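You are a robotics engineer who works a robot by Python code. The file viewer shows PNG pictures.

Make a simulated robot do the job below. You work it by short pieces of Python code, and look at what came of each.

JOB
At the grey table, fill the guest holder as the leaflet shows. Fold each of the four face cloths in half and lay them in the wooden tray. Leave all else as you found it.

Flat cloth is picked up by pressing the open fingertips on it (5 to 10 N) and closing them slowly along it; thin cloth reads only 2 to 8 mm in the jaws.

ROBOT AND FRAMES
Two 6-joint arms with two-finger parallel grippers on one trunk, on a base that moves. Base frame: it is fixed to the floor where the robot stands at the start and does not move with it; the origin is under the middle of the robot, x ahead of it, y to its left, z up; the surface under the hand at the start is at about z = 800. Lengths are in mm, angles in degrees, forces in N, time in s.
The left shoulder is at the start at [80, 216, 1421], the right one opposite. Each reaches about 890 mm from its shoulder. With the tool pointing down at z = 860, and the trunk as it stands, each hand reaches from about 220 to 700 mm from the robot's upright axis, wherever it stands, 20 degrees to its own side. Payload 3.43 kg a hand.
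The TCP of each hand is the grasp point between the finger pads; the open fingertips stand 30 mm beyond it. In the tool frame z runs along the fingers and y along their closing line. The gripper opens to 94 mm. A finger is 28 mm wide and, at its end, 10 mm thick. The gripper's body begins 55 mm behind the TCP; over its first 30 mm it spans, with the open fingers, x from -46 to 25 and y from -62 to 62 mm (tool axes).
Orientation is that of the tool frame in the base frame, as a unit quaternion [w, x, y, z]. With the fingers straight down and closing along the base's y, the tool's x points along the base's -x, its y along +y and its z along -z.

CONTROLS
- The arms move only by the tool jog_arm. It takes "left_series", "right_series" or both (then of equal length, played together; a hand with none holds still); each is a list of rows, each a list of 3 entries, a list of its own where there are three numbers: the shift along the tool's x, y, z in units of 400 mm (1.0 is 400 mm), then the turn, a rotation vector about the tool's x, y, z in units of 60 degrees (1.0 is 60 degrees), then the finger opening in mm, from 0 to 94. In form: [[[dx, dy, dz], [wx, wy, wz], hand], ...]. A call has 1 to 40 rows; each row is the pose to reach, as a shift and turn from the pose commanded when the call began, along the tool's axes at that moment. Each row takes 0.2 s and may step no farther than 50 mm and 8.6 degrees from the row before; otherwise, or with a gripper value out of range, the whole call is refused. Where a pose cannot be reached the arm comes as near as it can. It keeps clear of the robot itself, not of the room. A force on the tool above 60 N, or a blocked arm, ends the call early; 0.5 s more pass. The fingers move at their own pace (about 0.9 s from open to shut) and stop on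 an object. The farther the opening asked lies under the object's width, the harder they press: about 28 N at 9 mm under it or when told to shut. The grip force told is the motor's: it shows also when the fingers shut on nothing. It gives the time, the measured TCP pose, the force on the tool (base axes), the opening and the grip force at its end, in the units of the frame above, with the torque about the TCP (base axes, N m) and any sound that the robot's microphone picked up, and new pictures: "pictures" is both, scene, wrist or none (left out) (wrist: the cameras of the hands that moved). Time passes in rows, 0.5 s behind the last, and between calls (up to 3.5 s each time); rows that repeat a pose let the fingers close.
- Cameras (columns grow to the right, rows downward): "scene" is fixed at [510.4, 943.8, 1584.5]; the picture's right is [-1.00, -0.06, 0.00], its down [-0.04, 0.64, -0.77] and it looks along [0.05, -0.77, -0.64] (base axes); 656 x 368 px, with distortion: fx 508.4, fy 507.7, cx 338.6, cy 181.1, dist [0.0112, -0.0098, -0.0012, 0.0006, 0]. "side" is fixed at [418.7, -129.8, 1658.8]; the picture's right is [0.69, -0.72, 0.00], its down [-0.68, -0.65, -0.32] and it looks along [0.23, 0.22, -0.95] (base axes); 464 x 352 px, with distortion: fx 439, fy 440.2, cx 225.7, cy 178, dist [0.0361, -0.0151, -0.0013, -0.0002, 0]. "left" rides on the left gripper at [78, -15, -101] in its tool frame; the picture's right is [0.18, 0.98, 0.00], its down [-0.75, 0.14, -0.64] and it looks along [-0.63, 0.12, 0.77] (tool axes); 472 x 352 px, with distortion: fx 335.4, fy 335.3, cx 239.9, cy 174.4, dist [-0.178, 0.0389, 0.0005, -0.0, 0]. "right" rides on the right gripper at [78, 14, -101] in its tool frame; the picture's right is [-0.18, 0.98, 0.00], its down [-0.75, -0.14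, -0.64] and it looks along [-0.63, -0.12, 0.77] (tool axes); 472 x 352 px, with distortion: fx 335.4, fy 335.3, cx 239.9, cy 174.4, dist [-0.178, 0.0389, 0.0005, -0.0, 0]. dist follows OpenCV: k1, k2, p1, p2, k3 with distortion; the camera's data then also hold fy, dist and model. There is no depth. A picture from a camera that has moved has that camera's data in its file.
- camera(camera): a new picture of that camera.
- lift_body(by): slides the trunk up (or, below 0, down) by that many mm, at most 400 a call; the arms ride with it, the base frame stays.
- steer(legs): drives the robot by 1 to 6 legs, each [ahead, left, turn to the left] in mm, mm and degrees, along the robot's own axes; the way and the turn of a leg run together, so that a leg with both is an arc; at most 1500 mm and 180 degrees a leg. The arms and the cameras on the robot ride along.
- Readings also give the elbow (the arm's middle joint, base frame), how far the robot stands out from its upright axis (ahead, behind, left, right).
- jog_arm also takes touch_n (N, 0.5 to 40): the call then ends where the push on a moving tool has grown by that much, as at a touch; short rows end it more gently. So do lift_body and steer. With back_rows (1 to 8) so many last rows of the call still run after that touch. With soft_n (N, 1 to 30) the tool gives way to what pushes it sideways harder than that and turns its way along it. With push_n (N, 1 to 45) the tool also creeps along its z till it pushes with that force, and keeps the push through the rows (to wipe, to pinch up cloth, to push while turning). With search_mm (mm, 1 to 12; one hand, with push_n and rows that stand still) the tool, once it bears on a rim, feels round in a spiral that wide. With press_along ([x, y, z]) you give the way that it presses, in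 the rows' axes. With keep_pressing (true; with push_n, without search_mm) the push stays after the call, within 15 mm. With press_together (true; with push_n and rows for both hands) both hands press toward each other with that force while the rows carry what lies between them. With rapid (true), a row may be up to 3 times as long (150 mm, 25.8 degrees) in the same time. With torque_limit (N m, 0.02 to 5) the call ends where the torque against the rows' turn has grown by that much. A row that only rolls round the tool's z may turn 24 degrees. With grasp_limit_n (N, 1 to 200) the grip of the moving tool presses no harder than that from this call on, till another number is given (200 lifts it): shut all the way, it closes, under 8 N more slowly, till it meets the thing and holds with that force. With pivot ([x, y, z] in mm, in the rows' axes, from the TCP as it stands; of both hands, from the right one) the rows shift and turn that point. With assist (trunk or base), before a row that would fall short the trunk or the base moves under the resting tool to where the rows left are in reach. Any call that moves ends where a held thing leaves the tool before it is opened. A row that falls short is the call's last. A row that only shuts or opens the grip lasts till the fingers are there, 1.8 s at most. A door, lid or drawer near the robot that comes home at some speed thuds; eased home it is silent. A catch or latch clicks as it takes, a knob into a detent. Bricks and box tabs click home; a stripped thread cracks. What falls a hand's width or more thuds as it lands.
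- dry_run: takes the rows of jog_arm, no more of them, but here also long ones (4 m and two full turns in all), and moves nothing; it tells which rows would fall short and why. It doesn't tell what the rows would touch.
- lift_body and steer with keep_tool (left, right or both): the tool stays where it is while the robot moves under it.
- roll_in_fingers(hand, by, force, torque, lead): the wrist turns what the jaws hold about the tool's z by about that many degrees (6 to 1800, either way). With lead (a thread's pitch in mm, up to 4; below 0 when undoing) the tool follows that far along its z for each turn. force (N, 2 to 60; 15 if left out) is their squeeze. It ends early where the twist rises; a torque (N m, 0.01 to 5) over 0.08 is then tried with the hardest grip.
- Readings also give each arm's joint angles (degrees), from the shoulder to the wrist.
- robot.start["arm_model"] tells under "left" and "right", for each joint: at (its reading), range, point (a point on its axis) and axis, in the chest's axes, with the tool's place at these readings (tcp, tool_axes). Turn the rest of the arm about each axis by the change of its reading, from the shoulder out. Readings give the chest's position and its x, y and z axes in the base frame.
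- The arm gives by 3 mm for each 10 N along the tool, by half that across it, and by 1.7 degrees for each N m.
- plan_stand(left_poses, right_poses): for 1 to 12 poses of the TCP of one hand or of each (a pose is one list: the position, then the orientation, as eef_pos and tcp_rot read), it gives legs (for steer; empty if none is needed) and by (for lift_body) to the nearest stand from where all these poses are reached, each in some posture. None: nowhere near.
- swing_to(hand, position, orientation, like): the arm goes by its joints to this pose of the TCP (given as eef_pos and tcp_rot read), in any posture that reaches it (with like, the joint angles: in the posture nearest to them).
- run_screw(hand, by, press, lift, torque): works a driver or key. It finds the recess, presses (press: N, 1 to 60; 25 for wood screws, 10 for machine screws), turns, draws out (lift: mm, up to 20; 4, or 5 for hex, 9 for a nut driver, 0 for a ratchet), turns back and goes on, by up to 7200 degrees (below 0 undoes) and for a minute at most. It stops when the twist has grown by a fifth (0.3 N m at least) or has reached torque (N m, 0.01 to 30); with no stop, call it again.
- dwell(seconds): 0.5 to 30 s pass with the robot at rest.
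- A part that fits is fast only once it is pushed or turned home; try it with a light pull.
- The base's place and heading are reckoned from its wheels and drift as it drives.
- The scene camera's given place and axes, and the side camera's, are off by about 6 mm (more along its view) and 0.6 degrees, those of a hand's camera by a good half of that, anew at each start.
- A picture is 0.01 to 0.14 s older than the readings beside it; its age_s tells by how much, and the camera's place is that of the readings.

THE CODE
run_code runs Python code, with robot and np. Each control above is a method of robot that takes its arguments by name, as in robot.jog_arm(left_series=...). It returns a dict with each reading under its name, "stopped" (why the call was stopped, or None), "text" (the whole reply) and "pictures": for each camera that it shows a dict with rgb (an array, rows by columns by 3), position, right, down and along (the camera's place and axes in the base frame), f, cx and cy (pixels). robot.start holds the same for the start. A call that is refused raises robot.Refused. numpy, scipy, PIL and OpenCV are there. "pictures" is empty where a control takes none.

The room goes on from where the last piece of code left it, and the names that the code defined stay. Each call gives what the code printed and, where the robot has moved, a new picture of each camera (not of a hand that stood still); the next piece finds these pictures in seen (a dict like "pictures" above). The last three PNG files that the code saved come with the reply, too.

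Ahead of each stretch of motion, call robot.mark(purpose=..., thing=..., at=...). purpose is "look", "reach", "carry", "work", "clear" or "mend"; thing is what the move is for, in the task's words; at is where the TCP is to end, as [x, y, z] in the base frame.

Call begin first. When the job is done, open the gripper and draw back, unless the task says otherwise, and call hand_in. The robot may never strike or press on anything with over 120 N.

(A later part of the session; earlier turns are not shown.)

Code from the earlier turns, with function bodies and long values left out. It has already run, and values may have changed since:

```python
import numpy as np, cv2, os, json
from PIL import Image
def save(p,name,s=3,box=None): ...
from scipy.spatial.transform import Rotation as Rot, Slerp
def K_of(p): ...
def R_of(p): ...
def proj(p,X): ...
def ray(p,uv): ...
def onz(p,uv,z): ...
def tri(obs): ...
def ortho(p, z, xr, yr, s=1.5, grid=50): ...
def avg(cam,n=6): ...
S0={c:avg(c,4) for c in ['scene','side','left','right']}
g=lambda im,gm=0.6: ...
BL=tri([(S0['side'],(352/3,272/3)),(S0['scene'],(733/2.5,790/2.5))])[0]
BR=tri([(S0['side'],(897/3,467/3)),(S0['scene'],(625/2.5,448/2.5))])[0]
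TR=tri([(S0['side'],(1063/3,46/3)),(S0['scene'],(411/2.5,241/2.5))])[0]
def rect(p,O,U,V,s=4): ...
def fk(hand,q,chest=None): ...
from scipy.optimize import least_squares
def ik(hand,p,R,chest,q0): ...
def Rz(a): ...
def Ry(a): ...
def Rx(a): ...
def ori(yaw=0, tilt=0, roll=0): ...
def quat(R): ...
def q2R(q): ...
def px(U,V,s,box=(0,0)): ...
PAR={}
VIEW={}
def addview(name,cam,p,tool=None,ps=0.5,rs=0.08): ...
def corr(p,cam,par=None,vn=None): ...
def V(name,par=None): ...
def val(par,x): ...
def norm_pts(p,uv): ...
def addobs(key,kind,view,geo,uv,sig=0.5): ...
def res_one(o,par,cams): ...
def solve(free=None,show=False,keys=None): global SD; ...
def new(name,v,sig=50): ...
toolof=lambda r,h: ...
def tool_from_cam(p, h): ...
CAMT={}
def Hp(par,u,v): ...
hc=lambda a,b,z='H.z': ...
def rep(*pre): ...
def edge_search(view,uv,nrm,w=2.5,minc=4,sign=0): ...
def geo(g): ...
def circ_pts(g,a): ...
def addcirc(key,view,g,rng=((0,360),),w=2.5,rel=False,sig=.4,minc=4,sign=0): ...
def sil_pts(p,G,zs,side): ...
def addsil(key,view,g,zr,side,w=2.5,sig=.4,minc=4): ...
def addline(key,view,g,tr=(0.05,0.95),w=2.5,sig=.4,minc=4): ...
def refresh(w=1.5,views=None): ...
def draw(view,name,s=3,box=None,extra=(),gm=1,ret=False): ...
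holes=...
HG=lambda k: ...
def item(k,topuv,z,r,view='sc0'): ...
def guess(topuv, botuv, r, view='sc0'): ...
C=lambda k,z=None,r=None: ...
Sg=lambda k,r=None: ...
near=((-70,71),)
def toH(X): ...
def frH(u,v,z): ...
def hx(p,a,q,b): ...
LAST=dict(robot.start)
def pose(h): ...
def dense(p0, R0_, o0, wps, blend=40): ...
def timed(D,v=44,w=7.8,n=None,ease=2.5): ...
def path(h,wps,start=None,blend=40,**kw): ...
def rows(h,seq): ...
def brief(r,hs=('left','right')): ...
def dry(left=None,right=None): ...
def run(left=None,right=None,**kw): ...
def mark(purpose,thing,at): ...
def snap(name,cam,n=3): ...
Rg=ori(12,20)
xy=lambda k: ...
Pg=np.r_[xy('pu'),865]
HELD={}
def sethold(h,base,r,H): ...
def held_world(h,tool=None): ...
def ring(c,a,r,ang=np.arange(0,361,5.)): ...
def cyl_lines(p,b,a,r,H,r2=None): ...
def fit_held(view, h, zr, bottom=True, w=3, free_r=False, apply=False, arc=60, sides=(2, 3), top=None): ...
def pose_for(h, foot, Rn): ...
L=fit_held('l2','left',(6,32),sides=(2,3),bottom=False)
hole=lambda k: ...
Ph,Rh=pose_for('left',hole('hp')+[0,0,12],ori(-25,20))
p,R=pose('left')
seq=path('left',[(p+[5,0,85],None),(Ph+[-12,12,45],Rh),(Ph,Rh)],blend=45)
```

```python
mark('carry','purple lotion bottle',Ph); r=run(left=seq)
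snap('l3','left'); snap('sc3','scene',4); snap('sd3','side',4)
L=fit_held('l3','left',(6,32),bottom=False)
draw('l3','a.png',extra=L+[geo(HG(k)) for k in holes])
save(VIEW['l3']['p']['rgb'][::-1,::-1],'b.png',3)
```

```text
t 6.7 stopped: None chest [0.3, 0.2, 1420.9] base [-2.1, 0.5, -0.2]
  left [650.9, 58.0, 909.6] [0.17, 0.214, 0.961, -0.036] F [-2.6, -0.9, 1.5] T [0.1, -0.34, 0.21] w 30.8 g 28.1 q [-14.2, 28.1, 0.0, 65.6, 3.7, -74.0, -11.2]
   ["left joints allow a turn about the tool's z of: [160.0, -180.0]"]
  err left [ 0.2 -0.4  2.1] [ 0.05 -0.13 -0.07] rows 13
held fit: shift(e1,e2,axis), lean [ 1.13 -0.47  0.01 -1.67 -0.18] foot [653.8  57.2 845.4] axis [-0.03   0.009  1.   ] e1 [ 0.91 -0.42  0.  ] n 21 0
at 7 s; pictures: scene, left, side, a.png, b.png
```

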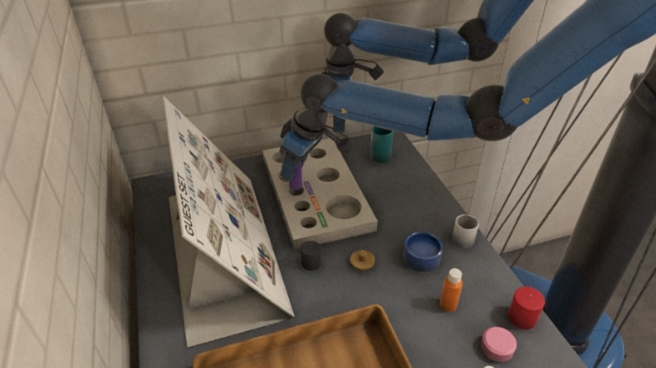

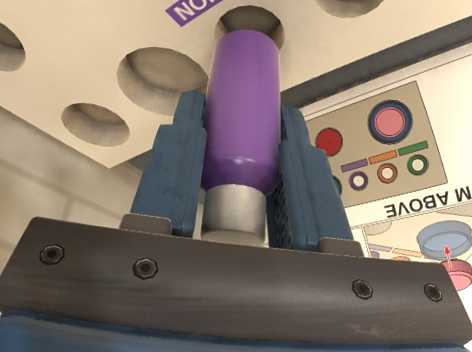

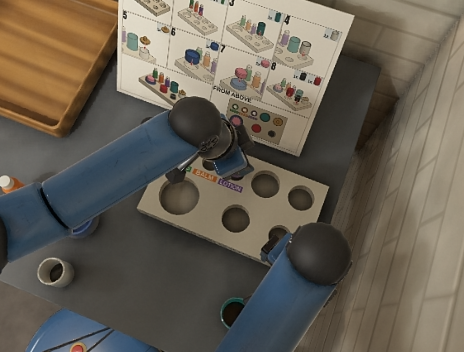

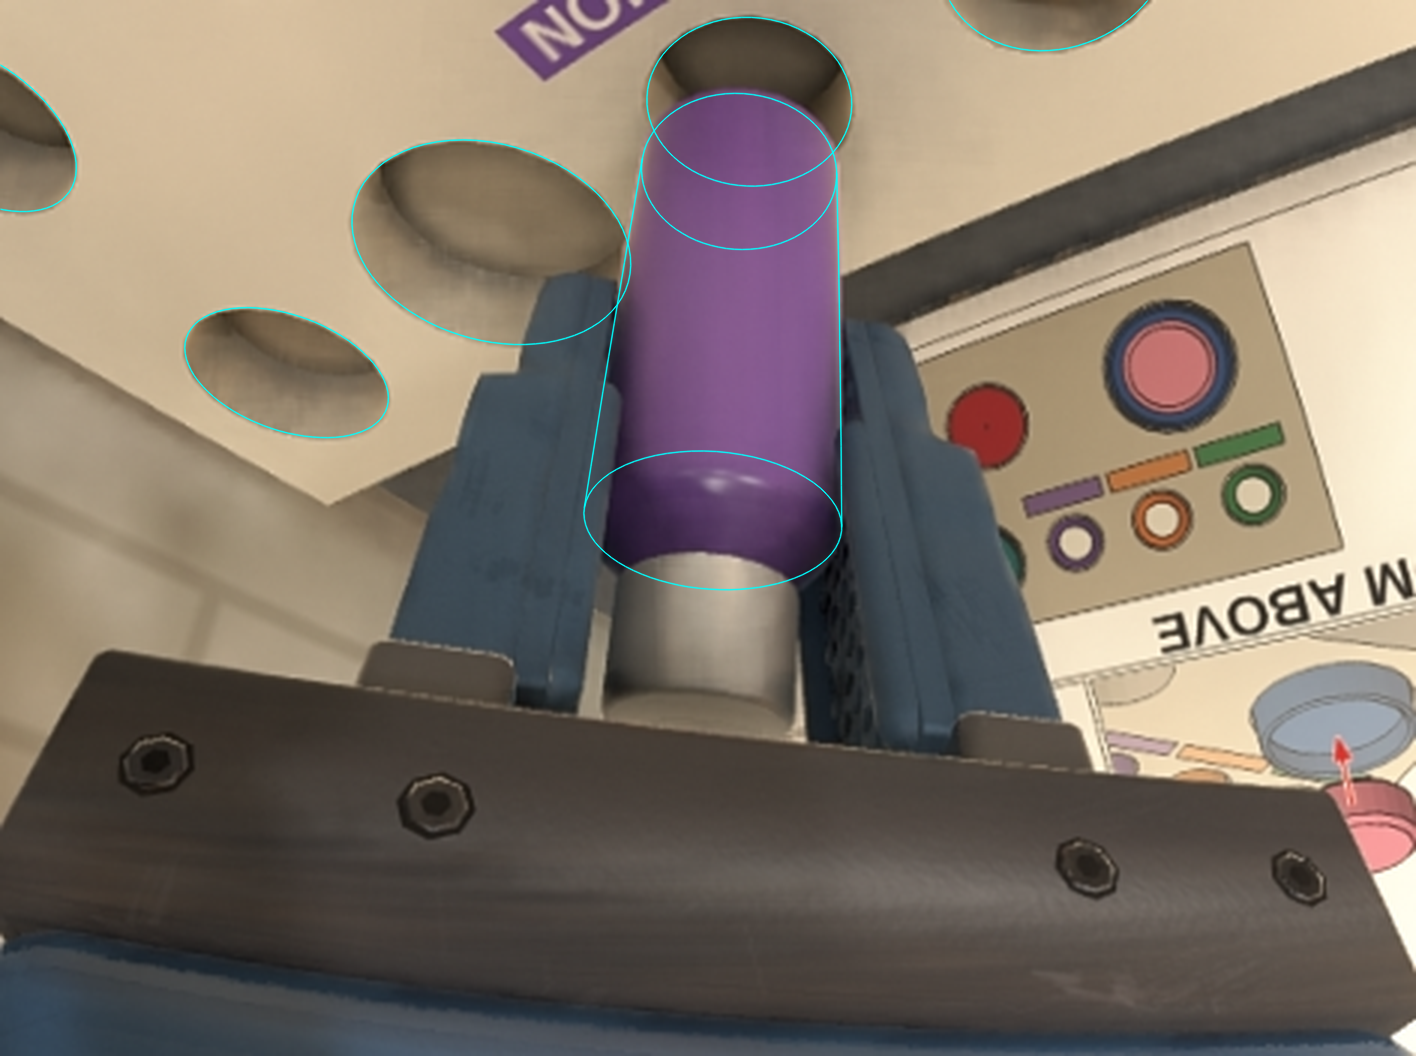

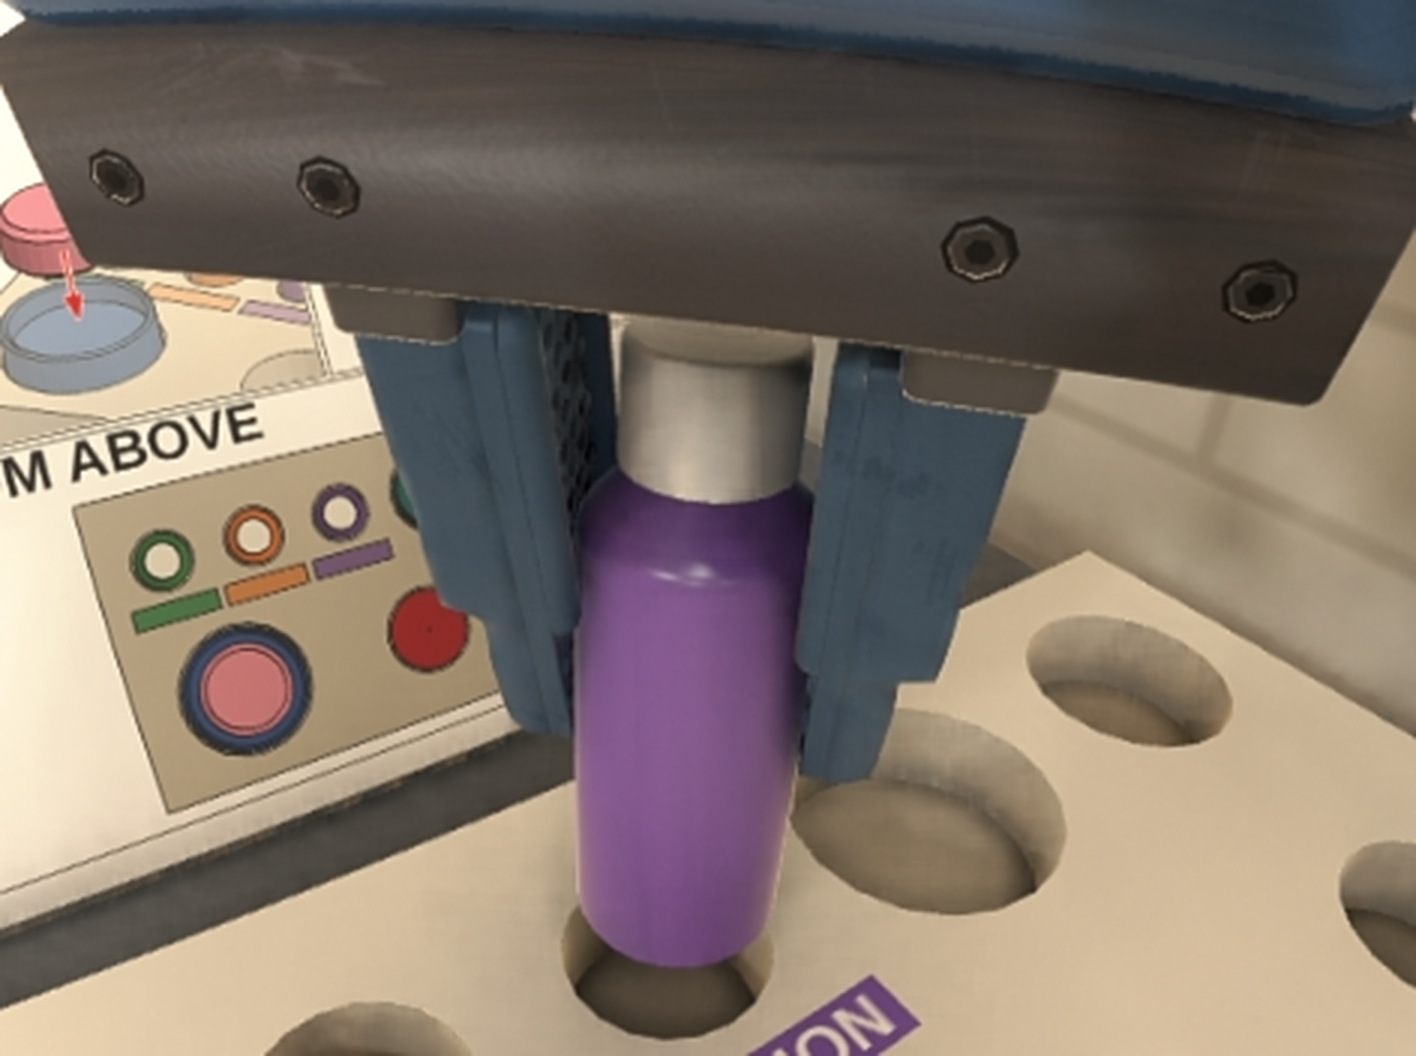

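```python
for v in ('l1','l2','l3'):
    p=VIEW[v]['p']; tp,tR=VIEW[v]['tool']; q,Rq=tool_from_cam(p,'left'); print(v,(q-tp).round(2),np.degrees(Rot.from_matrix(Rq@tR.T).as_rotvec()).round(2))
print(robot.camera(camera='left').keys())
addcirc('hpl3','l3',HG('hp'),rng=((-100,101),),rel=True,sign=1); addcirc('htl3','l3',HG('ht'),rng=((-150,40),),rel=True,sign=1); addcirc('hjl3','l3',HG('hj'),sign=1); addcirc('hol3','l3',HG('ho'),rng=((120,241),),rel=True,sign=1); addcirc('hbl3','l3',HG('hb'),rng=((60,240),),rel=True,sign=1)
addobs('hcl3','pt','l3',hc(1,-1),px(329,504,3),.7)
solve(); rep('H.','T.','left','hp.','v_l3')
# depth of holes
def depth(view,k,uvs):
    G=geo(HG(k)); p=V(view); best=[]
    for uv in uvs:
        d=ray(p,uv)[0]; e=p['position'][:2]-G[:2]; A=d[:2]@d[:2]; B_=2*e@d[:2]; C_=e@e-G[3]**2; t=(-B_+np.sqrt(B_*B_-4*A*C_))/2/A; best.append(round(p['position'][2]+t*d[2],1))
    return best
print(depth('l3','ht',[px(500,276,3),px(430,245,3)]),depth('l3','hj',[px(320,371,3),px(265,355,3)]),depth('l3','hp',[px(685,88,3),px(815,100,3)]),depth('l0','hd',[px(100,330,3),px(125,400,3)]),depth('r0','hb',[px(990,394,3)]),depth('r0','hr',[px(1330,261,3)]))
print(held_world('left'),hole('hp'))
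```

```text
l1 [0.37 0.01 0.06] [-0.02 -0.09  0.04]
l2 [ 0.56  0.09 -0.1 ] [-0.01  0.03  0.04]
l3 [ 0.17 -0.2  -0.04] [-0.09 -0.02  0.03]
dict_keys(['stopped', 'text', 'taken', 'pictures'])
H. x=609.8(0.9) y=27.4(0.5) a=20.7(0.1) z=831.4(1.1) L=165.3(0.4) W=92.5(0.4)
T. z=800.5(1.1)
left 0=0.2(0.4) 1=-1.6(0.9) 2=2.3(0.9) 3=-0.1(0.1) 4=-0.2(0.1) 5=-0.0(0.1)
hp. u=49.3(0.4) v=15.0(0.4) r=17.7(0.1)
v_l3 0=-0.0(0.4) 1=-0.2(0.4) 2=0.0(0.5) 3=-0.0(0.1) 4=0.0(0.1) 5=-0.0(0.1)
[np.float64(810.7), np.float64(810.4)] [np.float64(809.0), np.float64(810.2)] [np.float64(809.0), np.float64(810.5)] [np.float64(809.0), np.float64(810.3)] [np.float64(809.1)] [np.float64(809.4)]
(array([651.22044571,  58.69594484, 845.32576469]), array([-2.29632603e-03, -8.72597454e-04,  9.99996983e-01])) [650.62459824  58.90876529 831.4257805 ]
at 7 s; pictures: none, as the robot has not moved
```

```python
def insert(h,foot,thing,touch=6,over=2.0,Rn=None):
    p,R=pose(h); Pn,Rn=pose_for(h,np.array(foot)-[0,0,over],R if Rn is None else Rn)
    mid=np.r_[Pn[:2],p[2]-min(5,(p[2]-Pn[2])/3)]
    seq=path(h,[(mid,Rn),(Pn,Rn)],v=8,blend=3,ease=1)
    mark('carry',thing,Pn); r=run(**{h:seq},touch_n=touch); b,a=held_world(h); print('foot',b.round(1),'target',np.round(foot,1)); return b
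b=insert('left',np.r_[hole('hp')[:2],809.5],'purple lotion bottle')
```

```text
t 8.6 stopped: None chest [-0.9, -0.1, 1421.0] base [-2.1, 0.5, -0.2]
  left [650.3, 58.1, 874.5] [0.171, 0.213, 0.961, -0.037] F [-3.1, 0.2, 4.1] T [-0.08, -0.32, 0.15] w 30.8 g 28.2 q [-14.2, 28.9, 0.0, 57.8, 3.9, -66.9, -11.7]
   ["left joints allow a turn about the tool's z of: [160.0, -180.0]"]
  err left [-0.2 -0.2  2.7] [-0.1  -0.21  0.1 ] rows 6
foot [650.7  58.6 810.2] target [650.6  58.9 809.5]
at 9 s; pictures: scene, left, side
```

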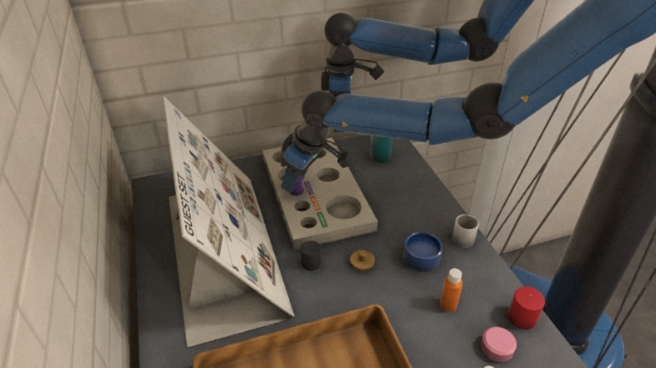

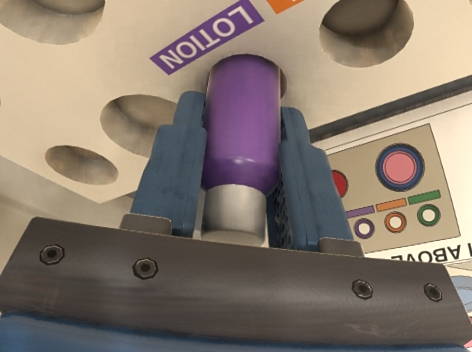

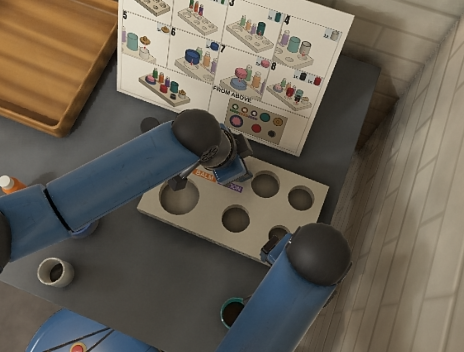

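```python
def camat(h,P_,R):
    Rc,tc=CAMT[h]; p=dict(S0[h]); p['position']=P_+R@tc; p['right'],p['down'],p['along']=Rc@R.T; return corr(p,h)
LF=lambda x,y:BL+(-.03+1.06*x/1694)*(BR-BL)+(1.03-1.06*y/1208)*(TR-BR)
T_=np.array([LF(1285,955),LF(520,970),LF(145,715),LF(1475,660)])
p,R=pose('left')
for yaw in (-10,0,10,20):
    print(yaw,proj(camat('left',np.array([605,95,965.]),ori(yaw,20)),T_).round().tolist())
```

```text
-10 [[248.0, 150.0], [469.0, 110.0], [603.0, 172.0], [213.0, 232.0]]
0 [[219.0, 147.0], [434.0, 130.0], [540.0, 199.0], [176.0, 227.0]]
10 [[190.0, 142.0], [399.0, 146.0], [487.0, 218.0], [138.0, 219.0]]
20 [[161.0, 133.0], [364.0, 158.0], [438.0, 232.0], [100.0, 208.0]]
at 9 s; pictures: none, as the robot has not moved
```

```python
p,R=pose('left')
seq=[(p,R,50)]+path('left',[(p-78*R[:,2],None,54),([590,105,968],ori(-3,20),56)],start=(p,R,50),blend=30)
mark('clear','purple lotion bottle',seq[-1][0]); r=run(left=seq)
snap('l4','left',6); save(VIEW['l4']['p']['rgb'][::-1,::-1],'b.png',3.5)
```

```text
t 11.1 stopped: None chest [0.3, 0.0, 1420.8] base [-2.1, 0.5, -0.2]
  left [590.5, 106.1, 965.0] [0.173, 0.026, 0.985, -0.005] F [-0.6, -1.2, 0.0] T [0.15, -0.13, 0.04] w 55.0 g 0.0 q [-13.5, 17.1, 0.0, 92.7, -3.6, -90.2, 9.8]
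   ["left joints allow a turn about the tool's z of: [180.0, -160.0]"]
  err left [ 0.5  1.1 -3. ] [-0.04  0.08 -0.03] rows 8
at 11 s; pictures: scene, left, side, b.png
```

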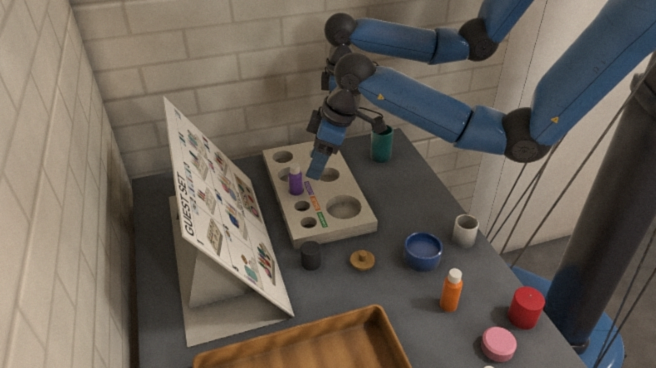

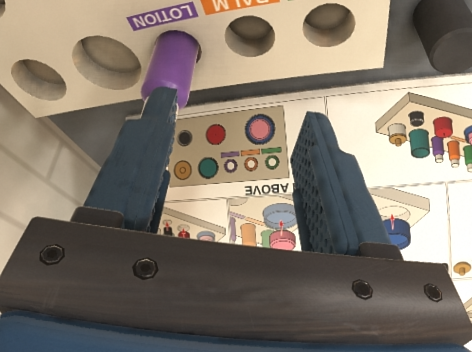

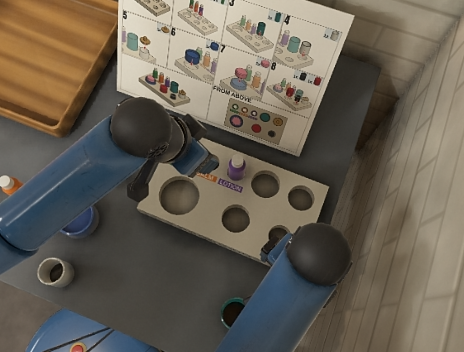

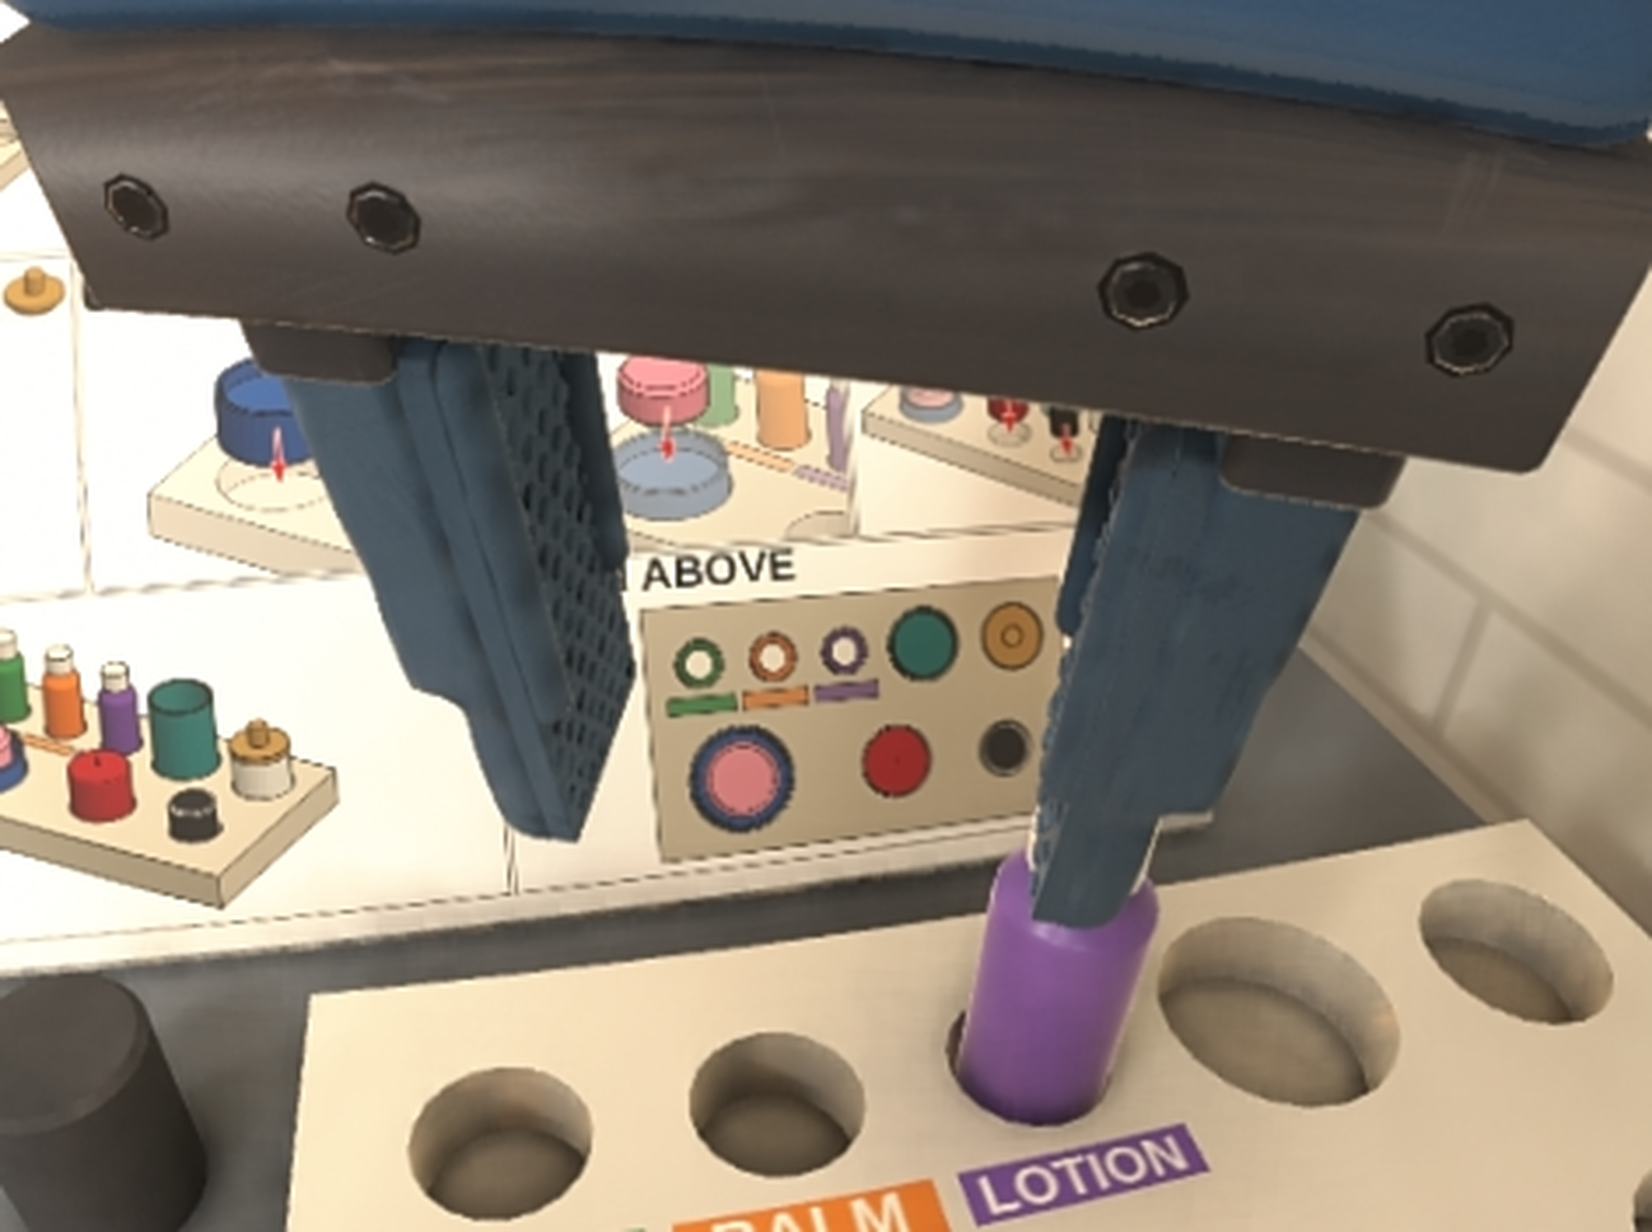

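```python
im=avg('left',12)['rgb'][::-1,::-1]
A=Image.fromarray(im[172:262,0:110]).resize((1100,900),Image.BICUBIC); A.save('a.png')
Image.fromarray(im[160:250,180:310]).resize((1300,900),Image.BICUBIC).save('b.png')
save(VIEW['sd3']['p'],'c.png',12,(120,15,330,70))
```

```text
at 11 s; pictures: a.png, b.png
```

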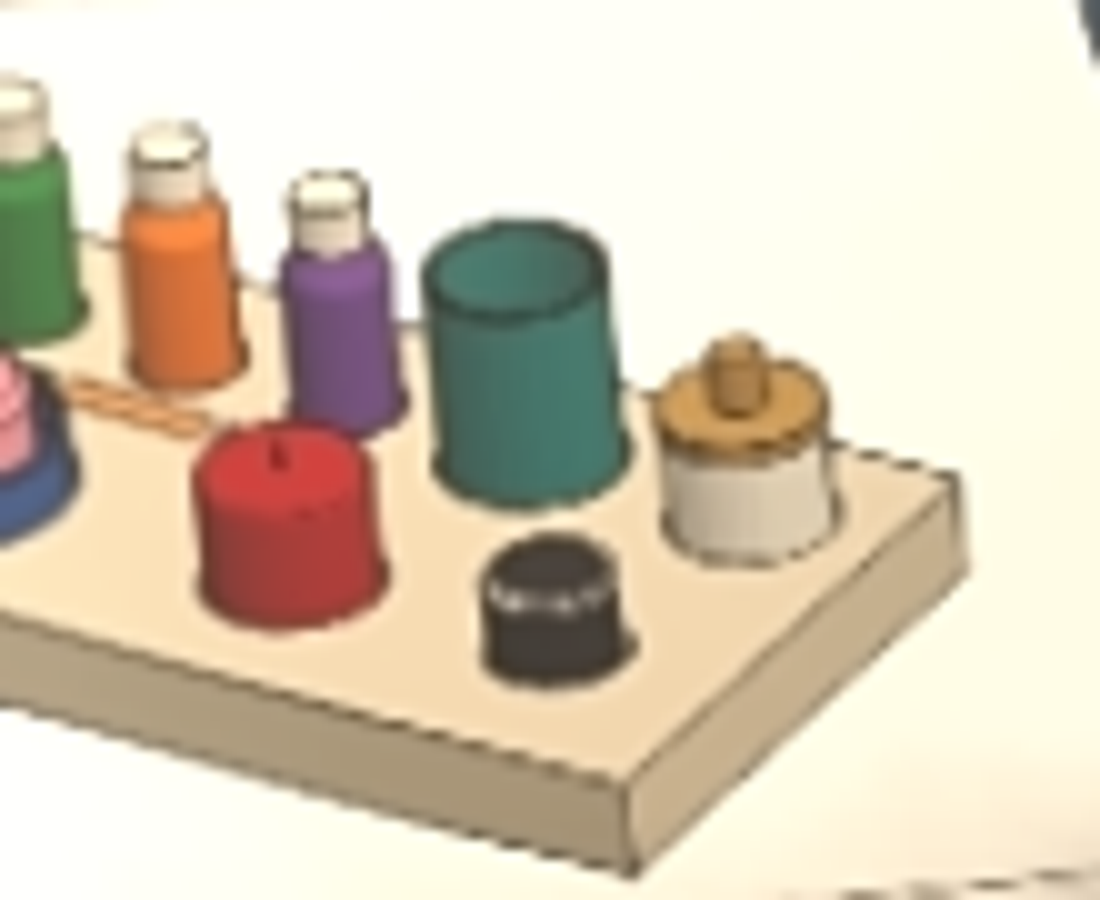

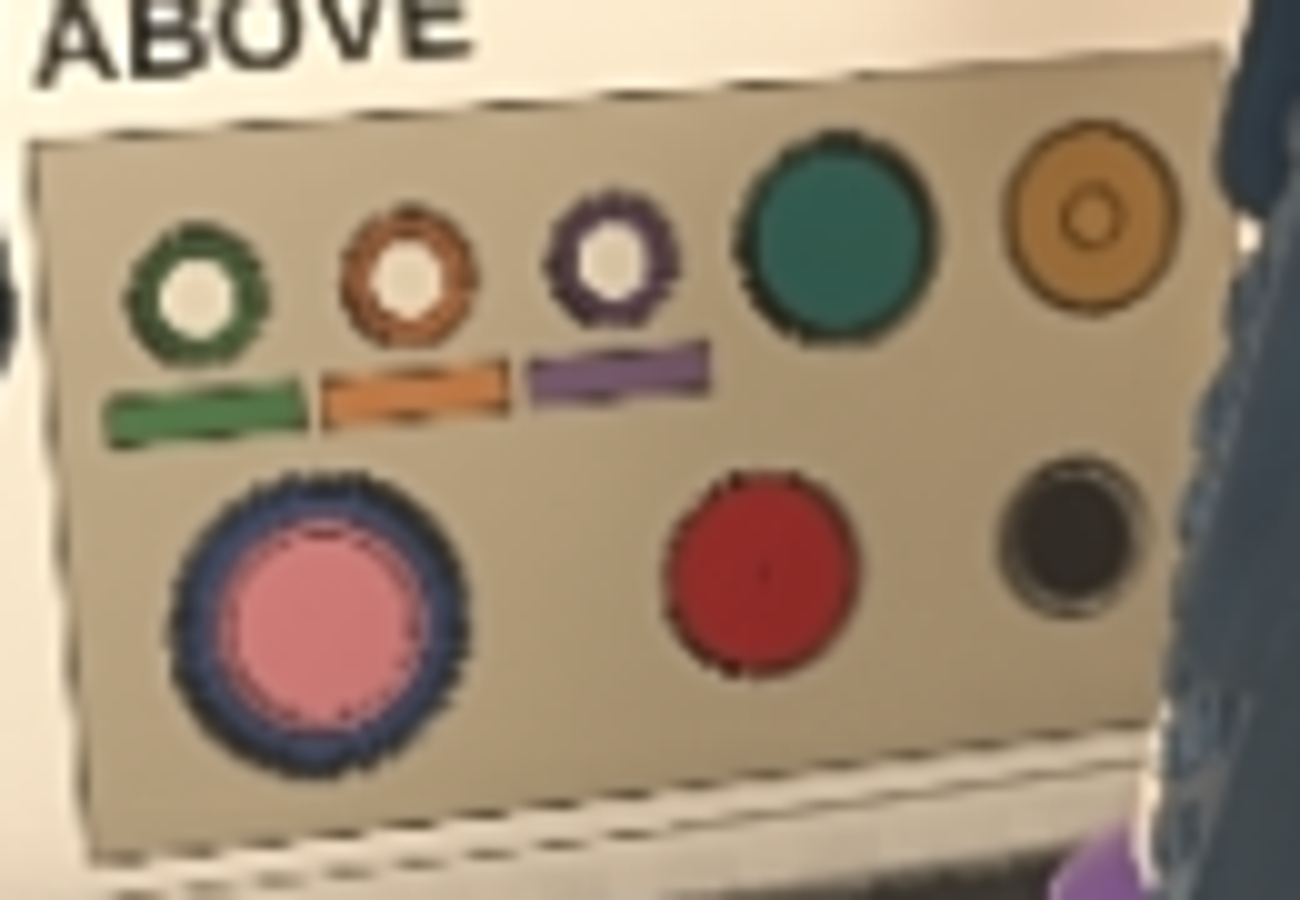

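```python
Rg=ori(18,20); Pg=np.r_[xy('or'),865]
seq=path('left',[(Pg-88*Rg[:,2],Rg,56)])
print(len(seq),dry(left=seq))
mark('reach','orange balm bottle',seq[-1][0]); r=run(left=seq)
snap('l5','left')
for s_ in (1,-1): addsil(f'orsil{s_}l5','l5',Sg('or','B.r'),(815,858),s_,w=4)
addcirc('ortop_l5','l5',C('or','B.z','B.cr'),rng=((110,251),),rel=True,w=4)
addcirc('litop_l5','l5',C('li'),rng=((90,271),),rel=True,w=3)
for k in ('hg','ho','ht','hj'): addcirc(k+'l4','l4',HG(k),sign=1)
solve(); rep('H.','T.','left','B.','or.','v_l5'); draw('l5','a.png',2.5,extra=[geo(C('di'))])
```

```text
11 left hand would fall short: row 10, 11 (row 10: the arm would meet the robot's body; short by 25.0 mm and 1.0 degrees; no clear posture reaches the last pose from here; it does with the base 0.0 mm ahead and 100.0 to the left; it does with the tool turned by [-5.0, 14.0, 0.0] degrees about the base axes; with assist the robot looks for a place from which the rows are in reach)
t 13.5 stopped: None chest [0.5, 0.0, 1420.8] base [-2.1, 0.5, -0.2]
  left [332.0, 307.5, 950.3] [0.17, -0.136, 0.976, 0.023] F [-0.1, -1.1, 0.9] T [0.24, -0.05, 0.07] w 55.0 g 0.0 q [21.7, -24.0, 0.0, 133.0, 2.1, -89.3, -5.4]
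   ["left hand out of reach, approached as far as the arm can: row 10 (row 10: the arm would meet the robot's body; short by 25.0 mm and 1.0 degrees)", "left joints allow a turn about the tool's z of: [160.0, -170.0]"]
  err left [ 29.7 -23.2   2.6] [-0.15  0.22 -2.15] rows 11
H. x=609.7(0.8) y=27.5(0.5) a=20.7(0.1) z=831.5(1.0) L=165.2(0.4) W=92.4(0.4)
T. z=800.7(1.0)
left 0=0.3(0.4) 1=-1.6(0.9) 2=2.3(0.9) 3=-0.1(0.1) 4=-0.1(0.1) 5=-0.0(0.1)
B. r=16.1(0.1) cr=10.9(0.2) z=893.3(1.0) cz=870.0(10.0)
or. x=331.1(0.8) y=339.5(0.6)
v_l5 0=0.1(0.4) 1=-0.3(0.4) 2=-0.1(0.4) 3=-0.0(0.1) 4=0.0(0.1) 5=-0.0(0.1)
at 14 s; pictures: scene, left, side, a.png
```

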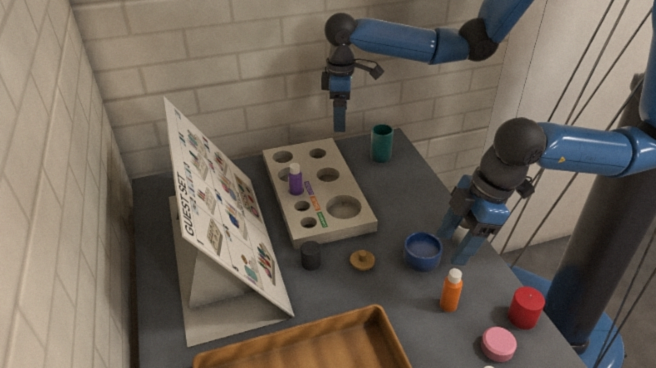

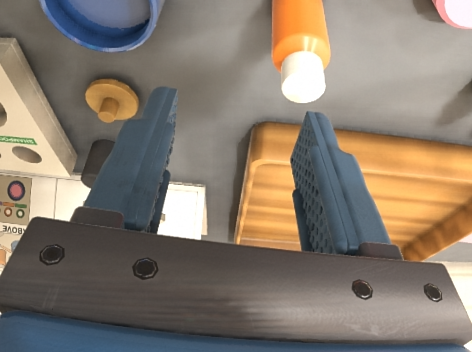

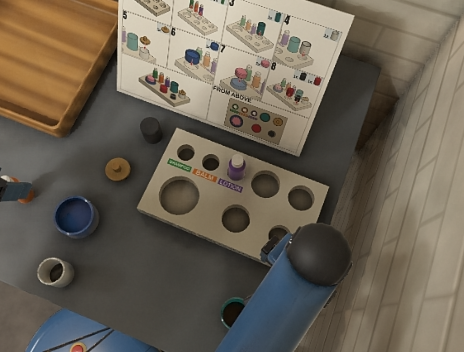

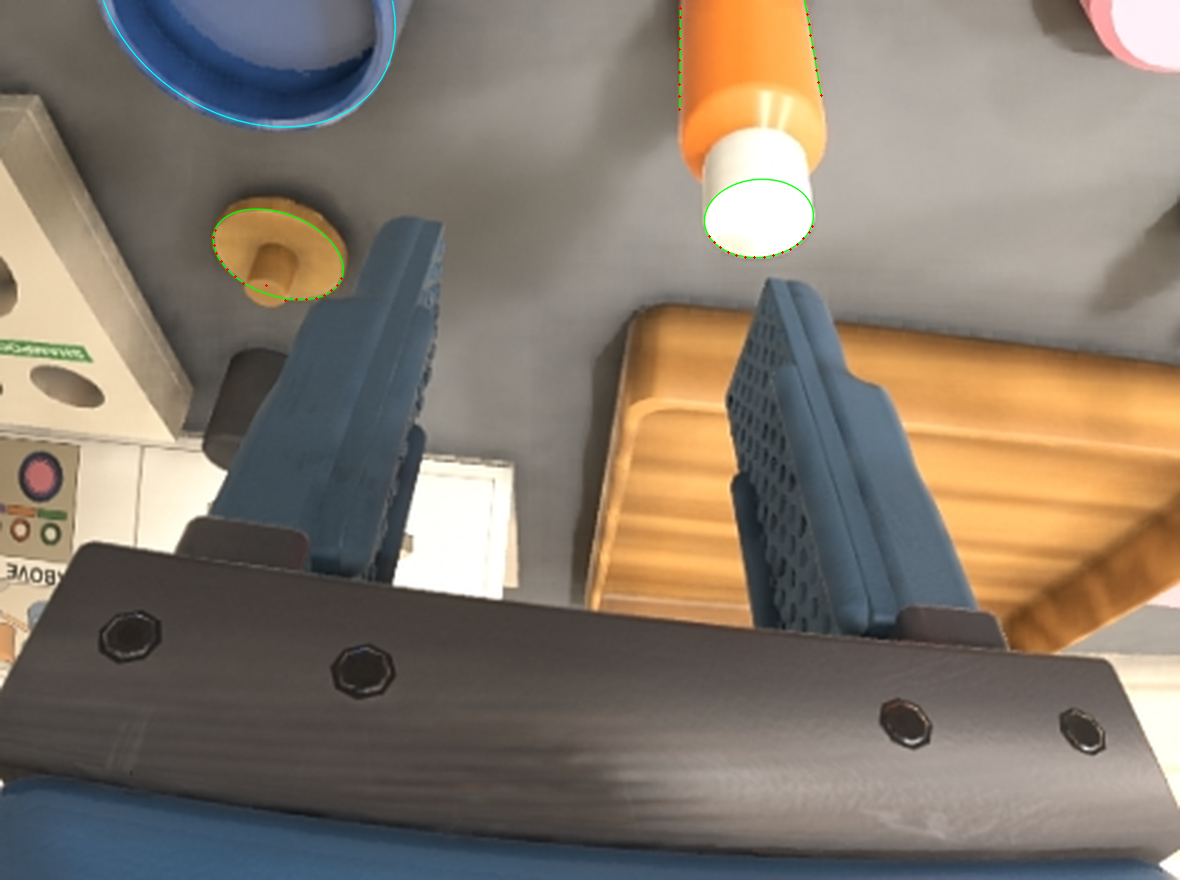

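```python
_run=run
def run(left=None,right=None,force=False,**kw):
    t=dry(left,right)
    if 'every row is in reach' not in t and not force: raise Exception('dry: '+t)
    return _run(left,right,**kw)
ch=(np.array(LAST['chest position']),np.eye(3)); ql=LAST['left_joint angles']
print(LAST['left_elbow'])
def test(h,p,R,start=None):
    t=dry(**{h:[(np.array(p,float),R,50)]}); q,e=ik(h,np.array(p,float),R,(np.array(LAST['chest position']),Rz(LAST['robot x, y, heading'][2]+.2)),LAST[h+'_joint angles']); 
    return ('ok' if 'every row' in t else t[:230]),q.round().tolist(),round(e,1)
for nm,k,z in (('or','or',865),('or','or',950),('ca','ca',862),('ca','ca',930),('so','so',842),('so','so',920),('ja','ja',862),('ja','ja',930)):
    for tilt in (0,10,20):
        az=np.degrees(np.arctan2(xy(k)[1]-216,xy(k)[0]-80)); print(nm,z,tilt,test('left',np.r_[xy(k),z],ori(az,tilt)))
```

```text
[-26.0, 174.0, 1075.0]
or 865 0 ('ok', [26.0, -12.0, 0.0, 111.0, -0.0, -99.0, -0.0], np.float64(0.0))
or 865 10 ('ok', [26.0, -18.0, 0.0, 115.0, 0.0, -87.0, -0.0], np.float64(0.0))
or 865 20 ("left hand would fall short: row 1 (row 1: the arm would meet the robot's body; short by 88.0 mm and 10.0 degrees; the last pose is in reach with the trunk moved by -150.0 mm; with assist the robot looks for a place from which the ", [26.0, -23.0, 0.0, 117.0, 0.0, -74.0, -0.0], np.float64(0.0))
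or 950 0 ('ok', [26.0, -10.0, 0.0, 124.0, 0.0, -114.0, -0.0], np.float64(0.0))
or 950 10 ('ok', [26.0, -16.0, 0.0, 129.0, 0.0, -103.0, -0.0], np.float64(0.0))
or 950 20 ("left hand would fall short: row 1 (row 1: the arm would meet the robot's body; short by 30.0 mm and 10.0 degrees; the last pose is in reach with the trunk moved by -50.0 mm; with assist the robot looks for a place from which the r", [26.0, -22.0, 0.0, 132.0, 0.0, -90.0, -0.0], np.float64(0.0))
ca 862 0 ("left hand would fall short: row 1 (row 1: the arm would meet the robot's body; short by 167.0 mm and 40.0 degrees; no clear posture reaches the last pose from here; it does with the base -100.0 mm ahead and 0.0 to the left; it doe", [51.0, -27.0, 0.0, 121.0, -0.0, -94.0, -0.0], np.float64(0.0))
ca 862 10 ("left hand would fall short: row 1 (row 1: the arm would meet the robot's body; short by 169.0 mm and 36.0 degrees; no clear posture reaches the last pose from here; it does with the base 0.0 mm ahead and 100.0 to the left; it does", [51.0, -33.0, 0.0, 124.0, 0.0, -81.0, -0.0], np.float64(0.0))
ca 862 20 ("left hand would fall short: row 1 (row 1: the arm would meet the robot's body; short by 169.0 mm and 35.0 degrees; no clear posture reaches the last pose from here; it does with the base 71.0 mm ahead and 71.0 to the left; it does", [51.0, -39.0, 0.0, 124.0, 0.0, -66.0, -0.0], np.float64(0.0))
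ca 930 0 ("left hand would fall short: row 1 (row 1: the arm would meet the robot's body; short by 144.0 mm and 40.0 degrees; no clear posture reaches the last pose from here; it does with the base -71.0 mm ahead and 71.0 to the left; it doe", [51.0, -26.0, 0.0, 133.0, -0.0, -107.0, -0.0], np.float64(0.0))
ca 930 10 ("left hand would fall short: row 1 (row 1: the arm would meet the robot's body; short by 145.0 mm and 36.0 degrees; no clear posture reaches the last pose from here; it does with the base 0.0 mm ahead and 100.0 to the left; it does", [51.0, -33.0, 0.0, 136.0, 0.0, -93.0, -0.0], np.float64(0.0))
ca 930 20 ("left hand would fall short: row 1 (row 1: the arm would meet the robot's body; short by 145.0 mm and 35.0 degrees; no clear posture reaches the last pose from here; it does with the base 71.0 mm ahead and 71.0 to the left; it does", [51.0, -40.0, 0.0, 137.0, 0.0, -77.0, -0.0], np.float64(0.0))
so 842 0 ("left hand would fall short: row 1 (row 1: the arm would meet the robot's body; short by 176.0 mm and 39.0 degrees; another posture of the arm reaches the last pose; with assist the robot looks for a place from which the rows are i", [50.0, -13.0, 0.0, 107.0, -0.0, -94.0, -0.0], np.float64(0.0))
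so 842 10 ("left hand would fall short: row 1 (row 1: the arm would meet the robot's body; short by 178.0 mm and 35.0 degrees; no clear posture reaches the last pose from here; it does with the base -71.0 mm ahead and 71.0 to the left; it doe", [50.0, -19.0, 0.0, 111.0, 0.0, -83.0, -0.0], np.float64(0.0))
so 842 20 ("left hand would fall short: row 1 (row 1: the arm would meet the robot's body; short by 178.0 mm and 35.0 degrees; no clear posture reaches the last pose from here; it does with the base -71.0 mm ahead and 71.0 to the left; it doe", [50.0, -24.0, 0.0, 113.0, 0.0, -69.0, -0.0], np.float64(0.0))
so 920 0 ("left hand would fall short: row 1 (row 1: the arm would meet the robot's body; short by 143.0 mm and 39.0 degrees; another posture of the arm reaches the last pose; with assist the robot looks for a place from which the rows are i", [50.0, -12.0, 0.0, 121.0, -0.0, -109.0, -0.0], np.float64(0.0))
so 920 10 ("left hand would fall short: row 1 (row 1: the arm would meet the robot's body; short by 143.0 mm and 35.0 degrees; no clear posture reaches the last pose from here; it does with the base -71.0 mm ahead and 71.0 to the left; it doe", [50.0, -18.0, 0.0, 125.0, 0.0, -97.0, -0.0], np.float64(0.0))
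so 920 20 ("left hand would fall short: row 1 (row 1: the arm would meet the robot's body; short by 144.0 mm and 35.0 degrees; no clear posture reaches the last pose from here; it does with the base -71.0 mm ahead and 71.0 to the left; it doe", [50.0, -24.0, 0.0, 127.0, 0.0, -83.0, -0.0], np.float64(0.0))
ja 862 0 ('ok', [-14.0, -24.0, 0.0, 119.0, 0.0, -95.0, -0.0], np.float64(0.0))
ja 862 10 ('ok', [-14.0, -30.0, 0.0, 122.0, 0.0, -82.0, -0.0], np.float64(0.0))
ja 862 20 ('ok', [-13.0, -35.0, 0.0, 123.0, 0.0, -68.0, -0.0], np.float64(0.0))
ja 930 0 ('ok', [-14.0, -23.0, 0.0, 131.0, 0.0, -108.0, -0.0], np.float64(0.0))
ja 930 10 ('ok', [-14.0, -30.0, 0.0, 134.0, 0.0, -95.0, -0.0], np.float64(0.0))
ja 930 20 ('ok', [-13.0, -36.0, 0.0, 136.0, 0.0, -80.0, -0.0], np.float64(0.0))
at 14 s; pictures: scene, side
```

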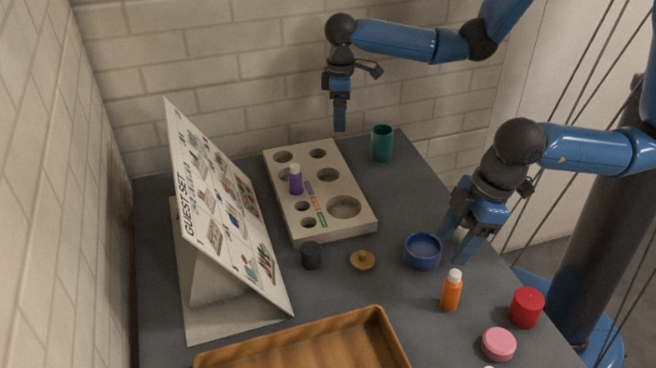

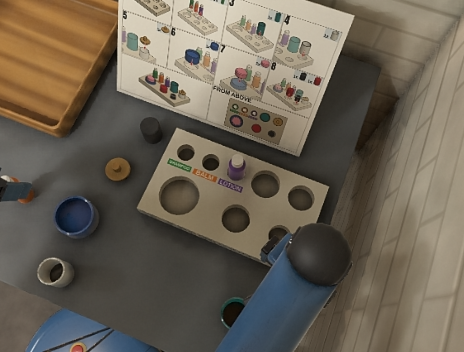

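```python
Rg=ori(18,8); Pg=np.r_[xy('or'),865]
seq=path('left',[(Pg-72*Rg[:,2],Rg,56),(Pg,Rg,46)],v=30,blend=10); seq+=[(Pg,Rg,20)]
print(np.array([s[0] for s in seq]).round(0).tolist())
mark('reach','orange balm bottle',Pg); r=run(left=seq)
sethold('left',np.r_[xy('or'),PAR['T.z']],16,68)
snap('l6','left'); L=cyl_lines(V('l6'),*held_world('left'),16,68); draw('l6','a.png',2,extra=L)
```

```text
[[330.0, 313.0, 948.0], [325.0, 326.0, 942.0], [323.0, 337.0, 922.0], [327.0, 338.0, 893.0], [330.0, 339.0, 874.0], [331.0, 340.0, 865.0], [331.0, 340.0, 865.0]]
t 15.8 stopped: None chest [0.2, 0.0, 1420.8] base [-2.1, 0.5, -0.2]
  left [330.7, 339.7, 864.6] [0.07, -0.156, 0.985, 0.012] F [-0.4, 0.5, 0.2] T [-0.09, -0.11, 0.12] w 30.8 g 28.9 q [27.3, -16.7, 0.0, 114.1, 1.2, -89.5, -9.2]
   ["left joints allow a turn about the tool's z of: [160.0, -180.0]"]
  err left [-0.4  0.2 -0.4] [ 0.14 -0.11  0.01] rows 7
at 16 s; pictures: scene, left, side, a.png
```

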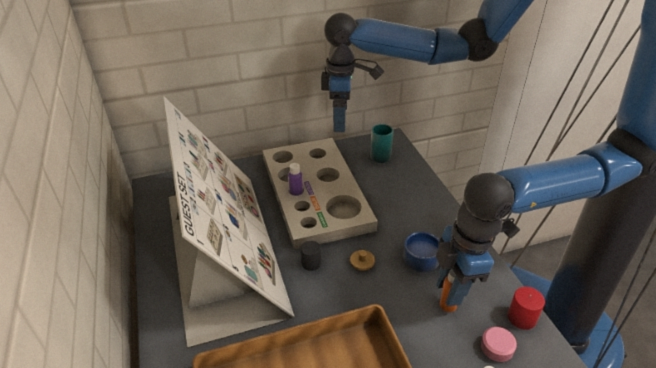

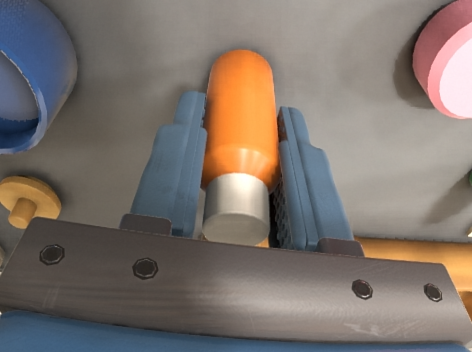

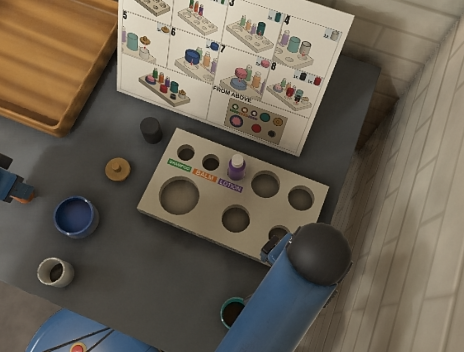

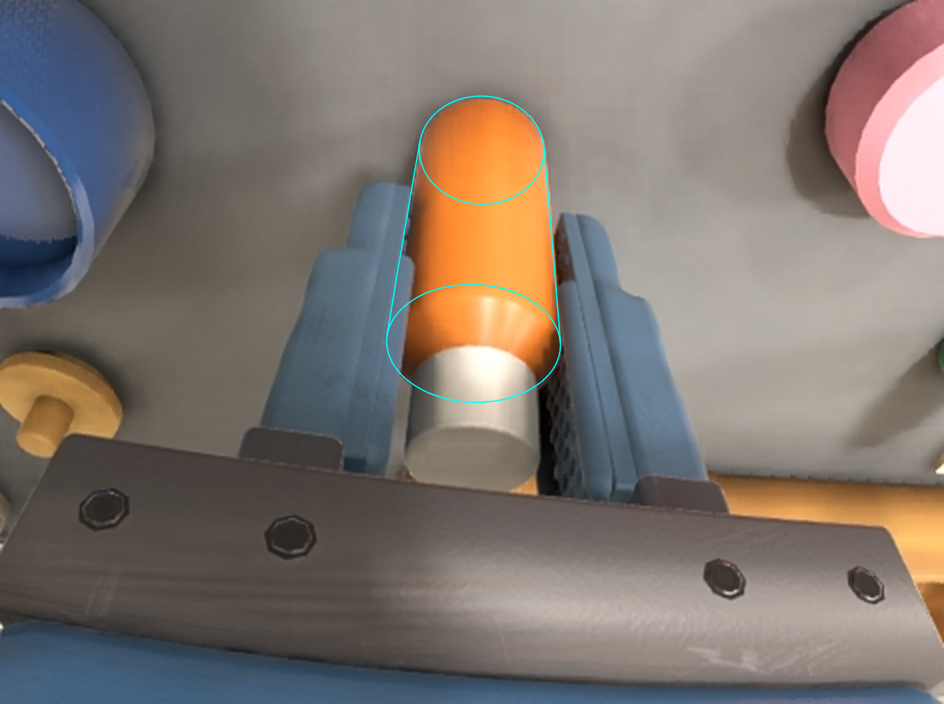

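```python
def carry(h,k,Rn,thing,up=85,hov=10,via=None,pre=(-10,10,45),blend=45,foot=None,**kw):
    Ph,Rh=pose_for(h,(hole(k) if foot is None else np.array(foot))+[0,0,hov],Rn); p,R=pose(h)
    seq=path(h,[(p+[4,-3,up],None)]+(via or [])+[(Ph+pre,Rh),(Ph,Rh)],blend=blend,**kw)
    mark('carry',thing,Ph); return run(**{h:seq})
def check_hole(name,h,k,rng=((-80,81),),others=()):
    snap(name,h); addcirc(k+name,name,HG(k),rng=rng,rel=True,sign=1,w=4)
    for o in others: addcirc(o+name,name,HG(o),sign=1,w=4)
    solve(); b,a=held_world(h); print('hole',hole(k).round(1),'foot',b.round(1),'axis',a.round(3)); rep('v_'+name)
    draw(name,'a.png',2.5,extra=cyl_lines(V(name),b,a,HELD[h]['r'],HELD[h]['H']))
carry('left','ho',ori(-40,8),'orange balm bottle',up=75)
check_hole('l7','left','ho')
```

```text
t 18.8 stopped: None chest [0.3, 0.2, 1420.9] base [-2.1, 0.5, -0.2]
  left [631.3, 110.3, 906.7] [0.068, 0.343, 0.937, -0.023] F [0.8, -0.4, -0.9] T [0.09, 0.0, 0.1] w 30.8 g 27.8 q [-9.4, 30.6, 0.0, 62.9, 4.1, -86.3, -30.8]
   ["left joints allow a turn about the tool's z of: [140.0, -200.0]"]
  err left [ 0.1 -0.6  1.3] [ 0.02 -0.13 -0.2 ] rows 13
hole [630.8 110.5 831.7] foot [631.5 109.9 842.8] axis [-0.002 -0.     1.   ]
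v_l7 0=0.2(0.4) 1=0.4(0.4) 2=0.1(0.5) 3=0.0(0.1) 4=-0.0(0.1) 5=-0.0(0.1)
at 19 s; pictures: scene, left, side, a.png
```

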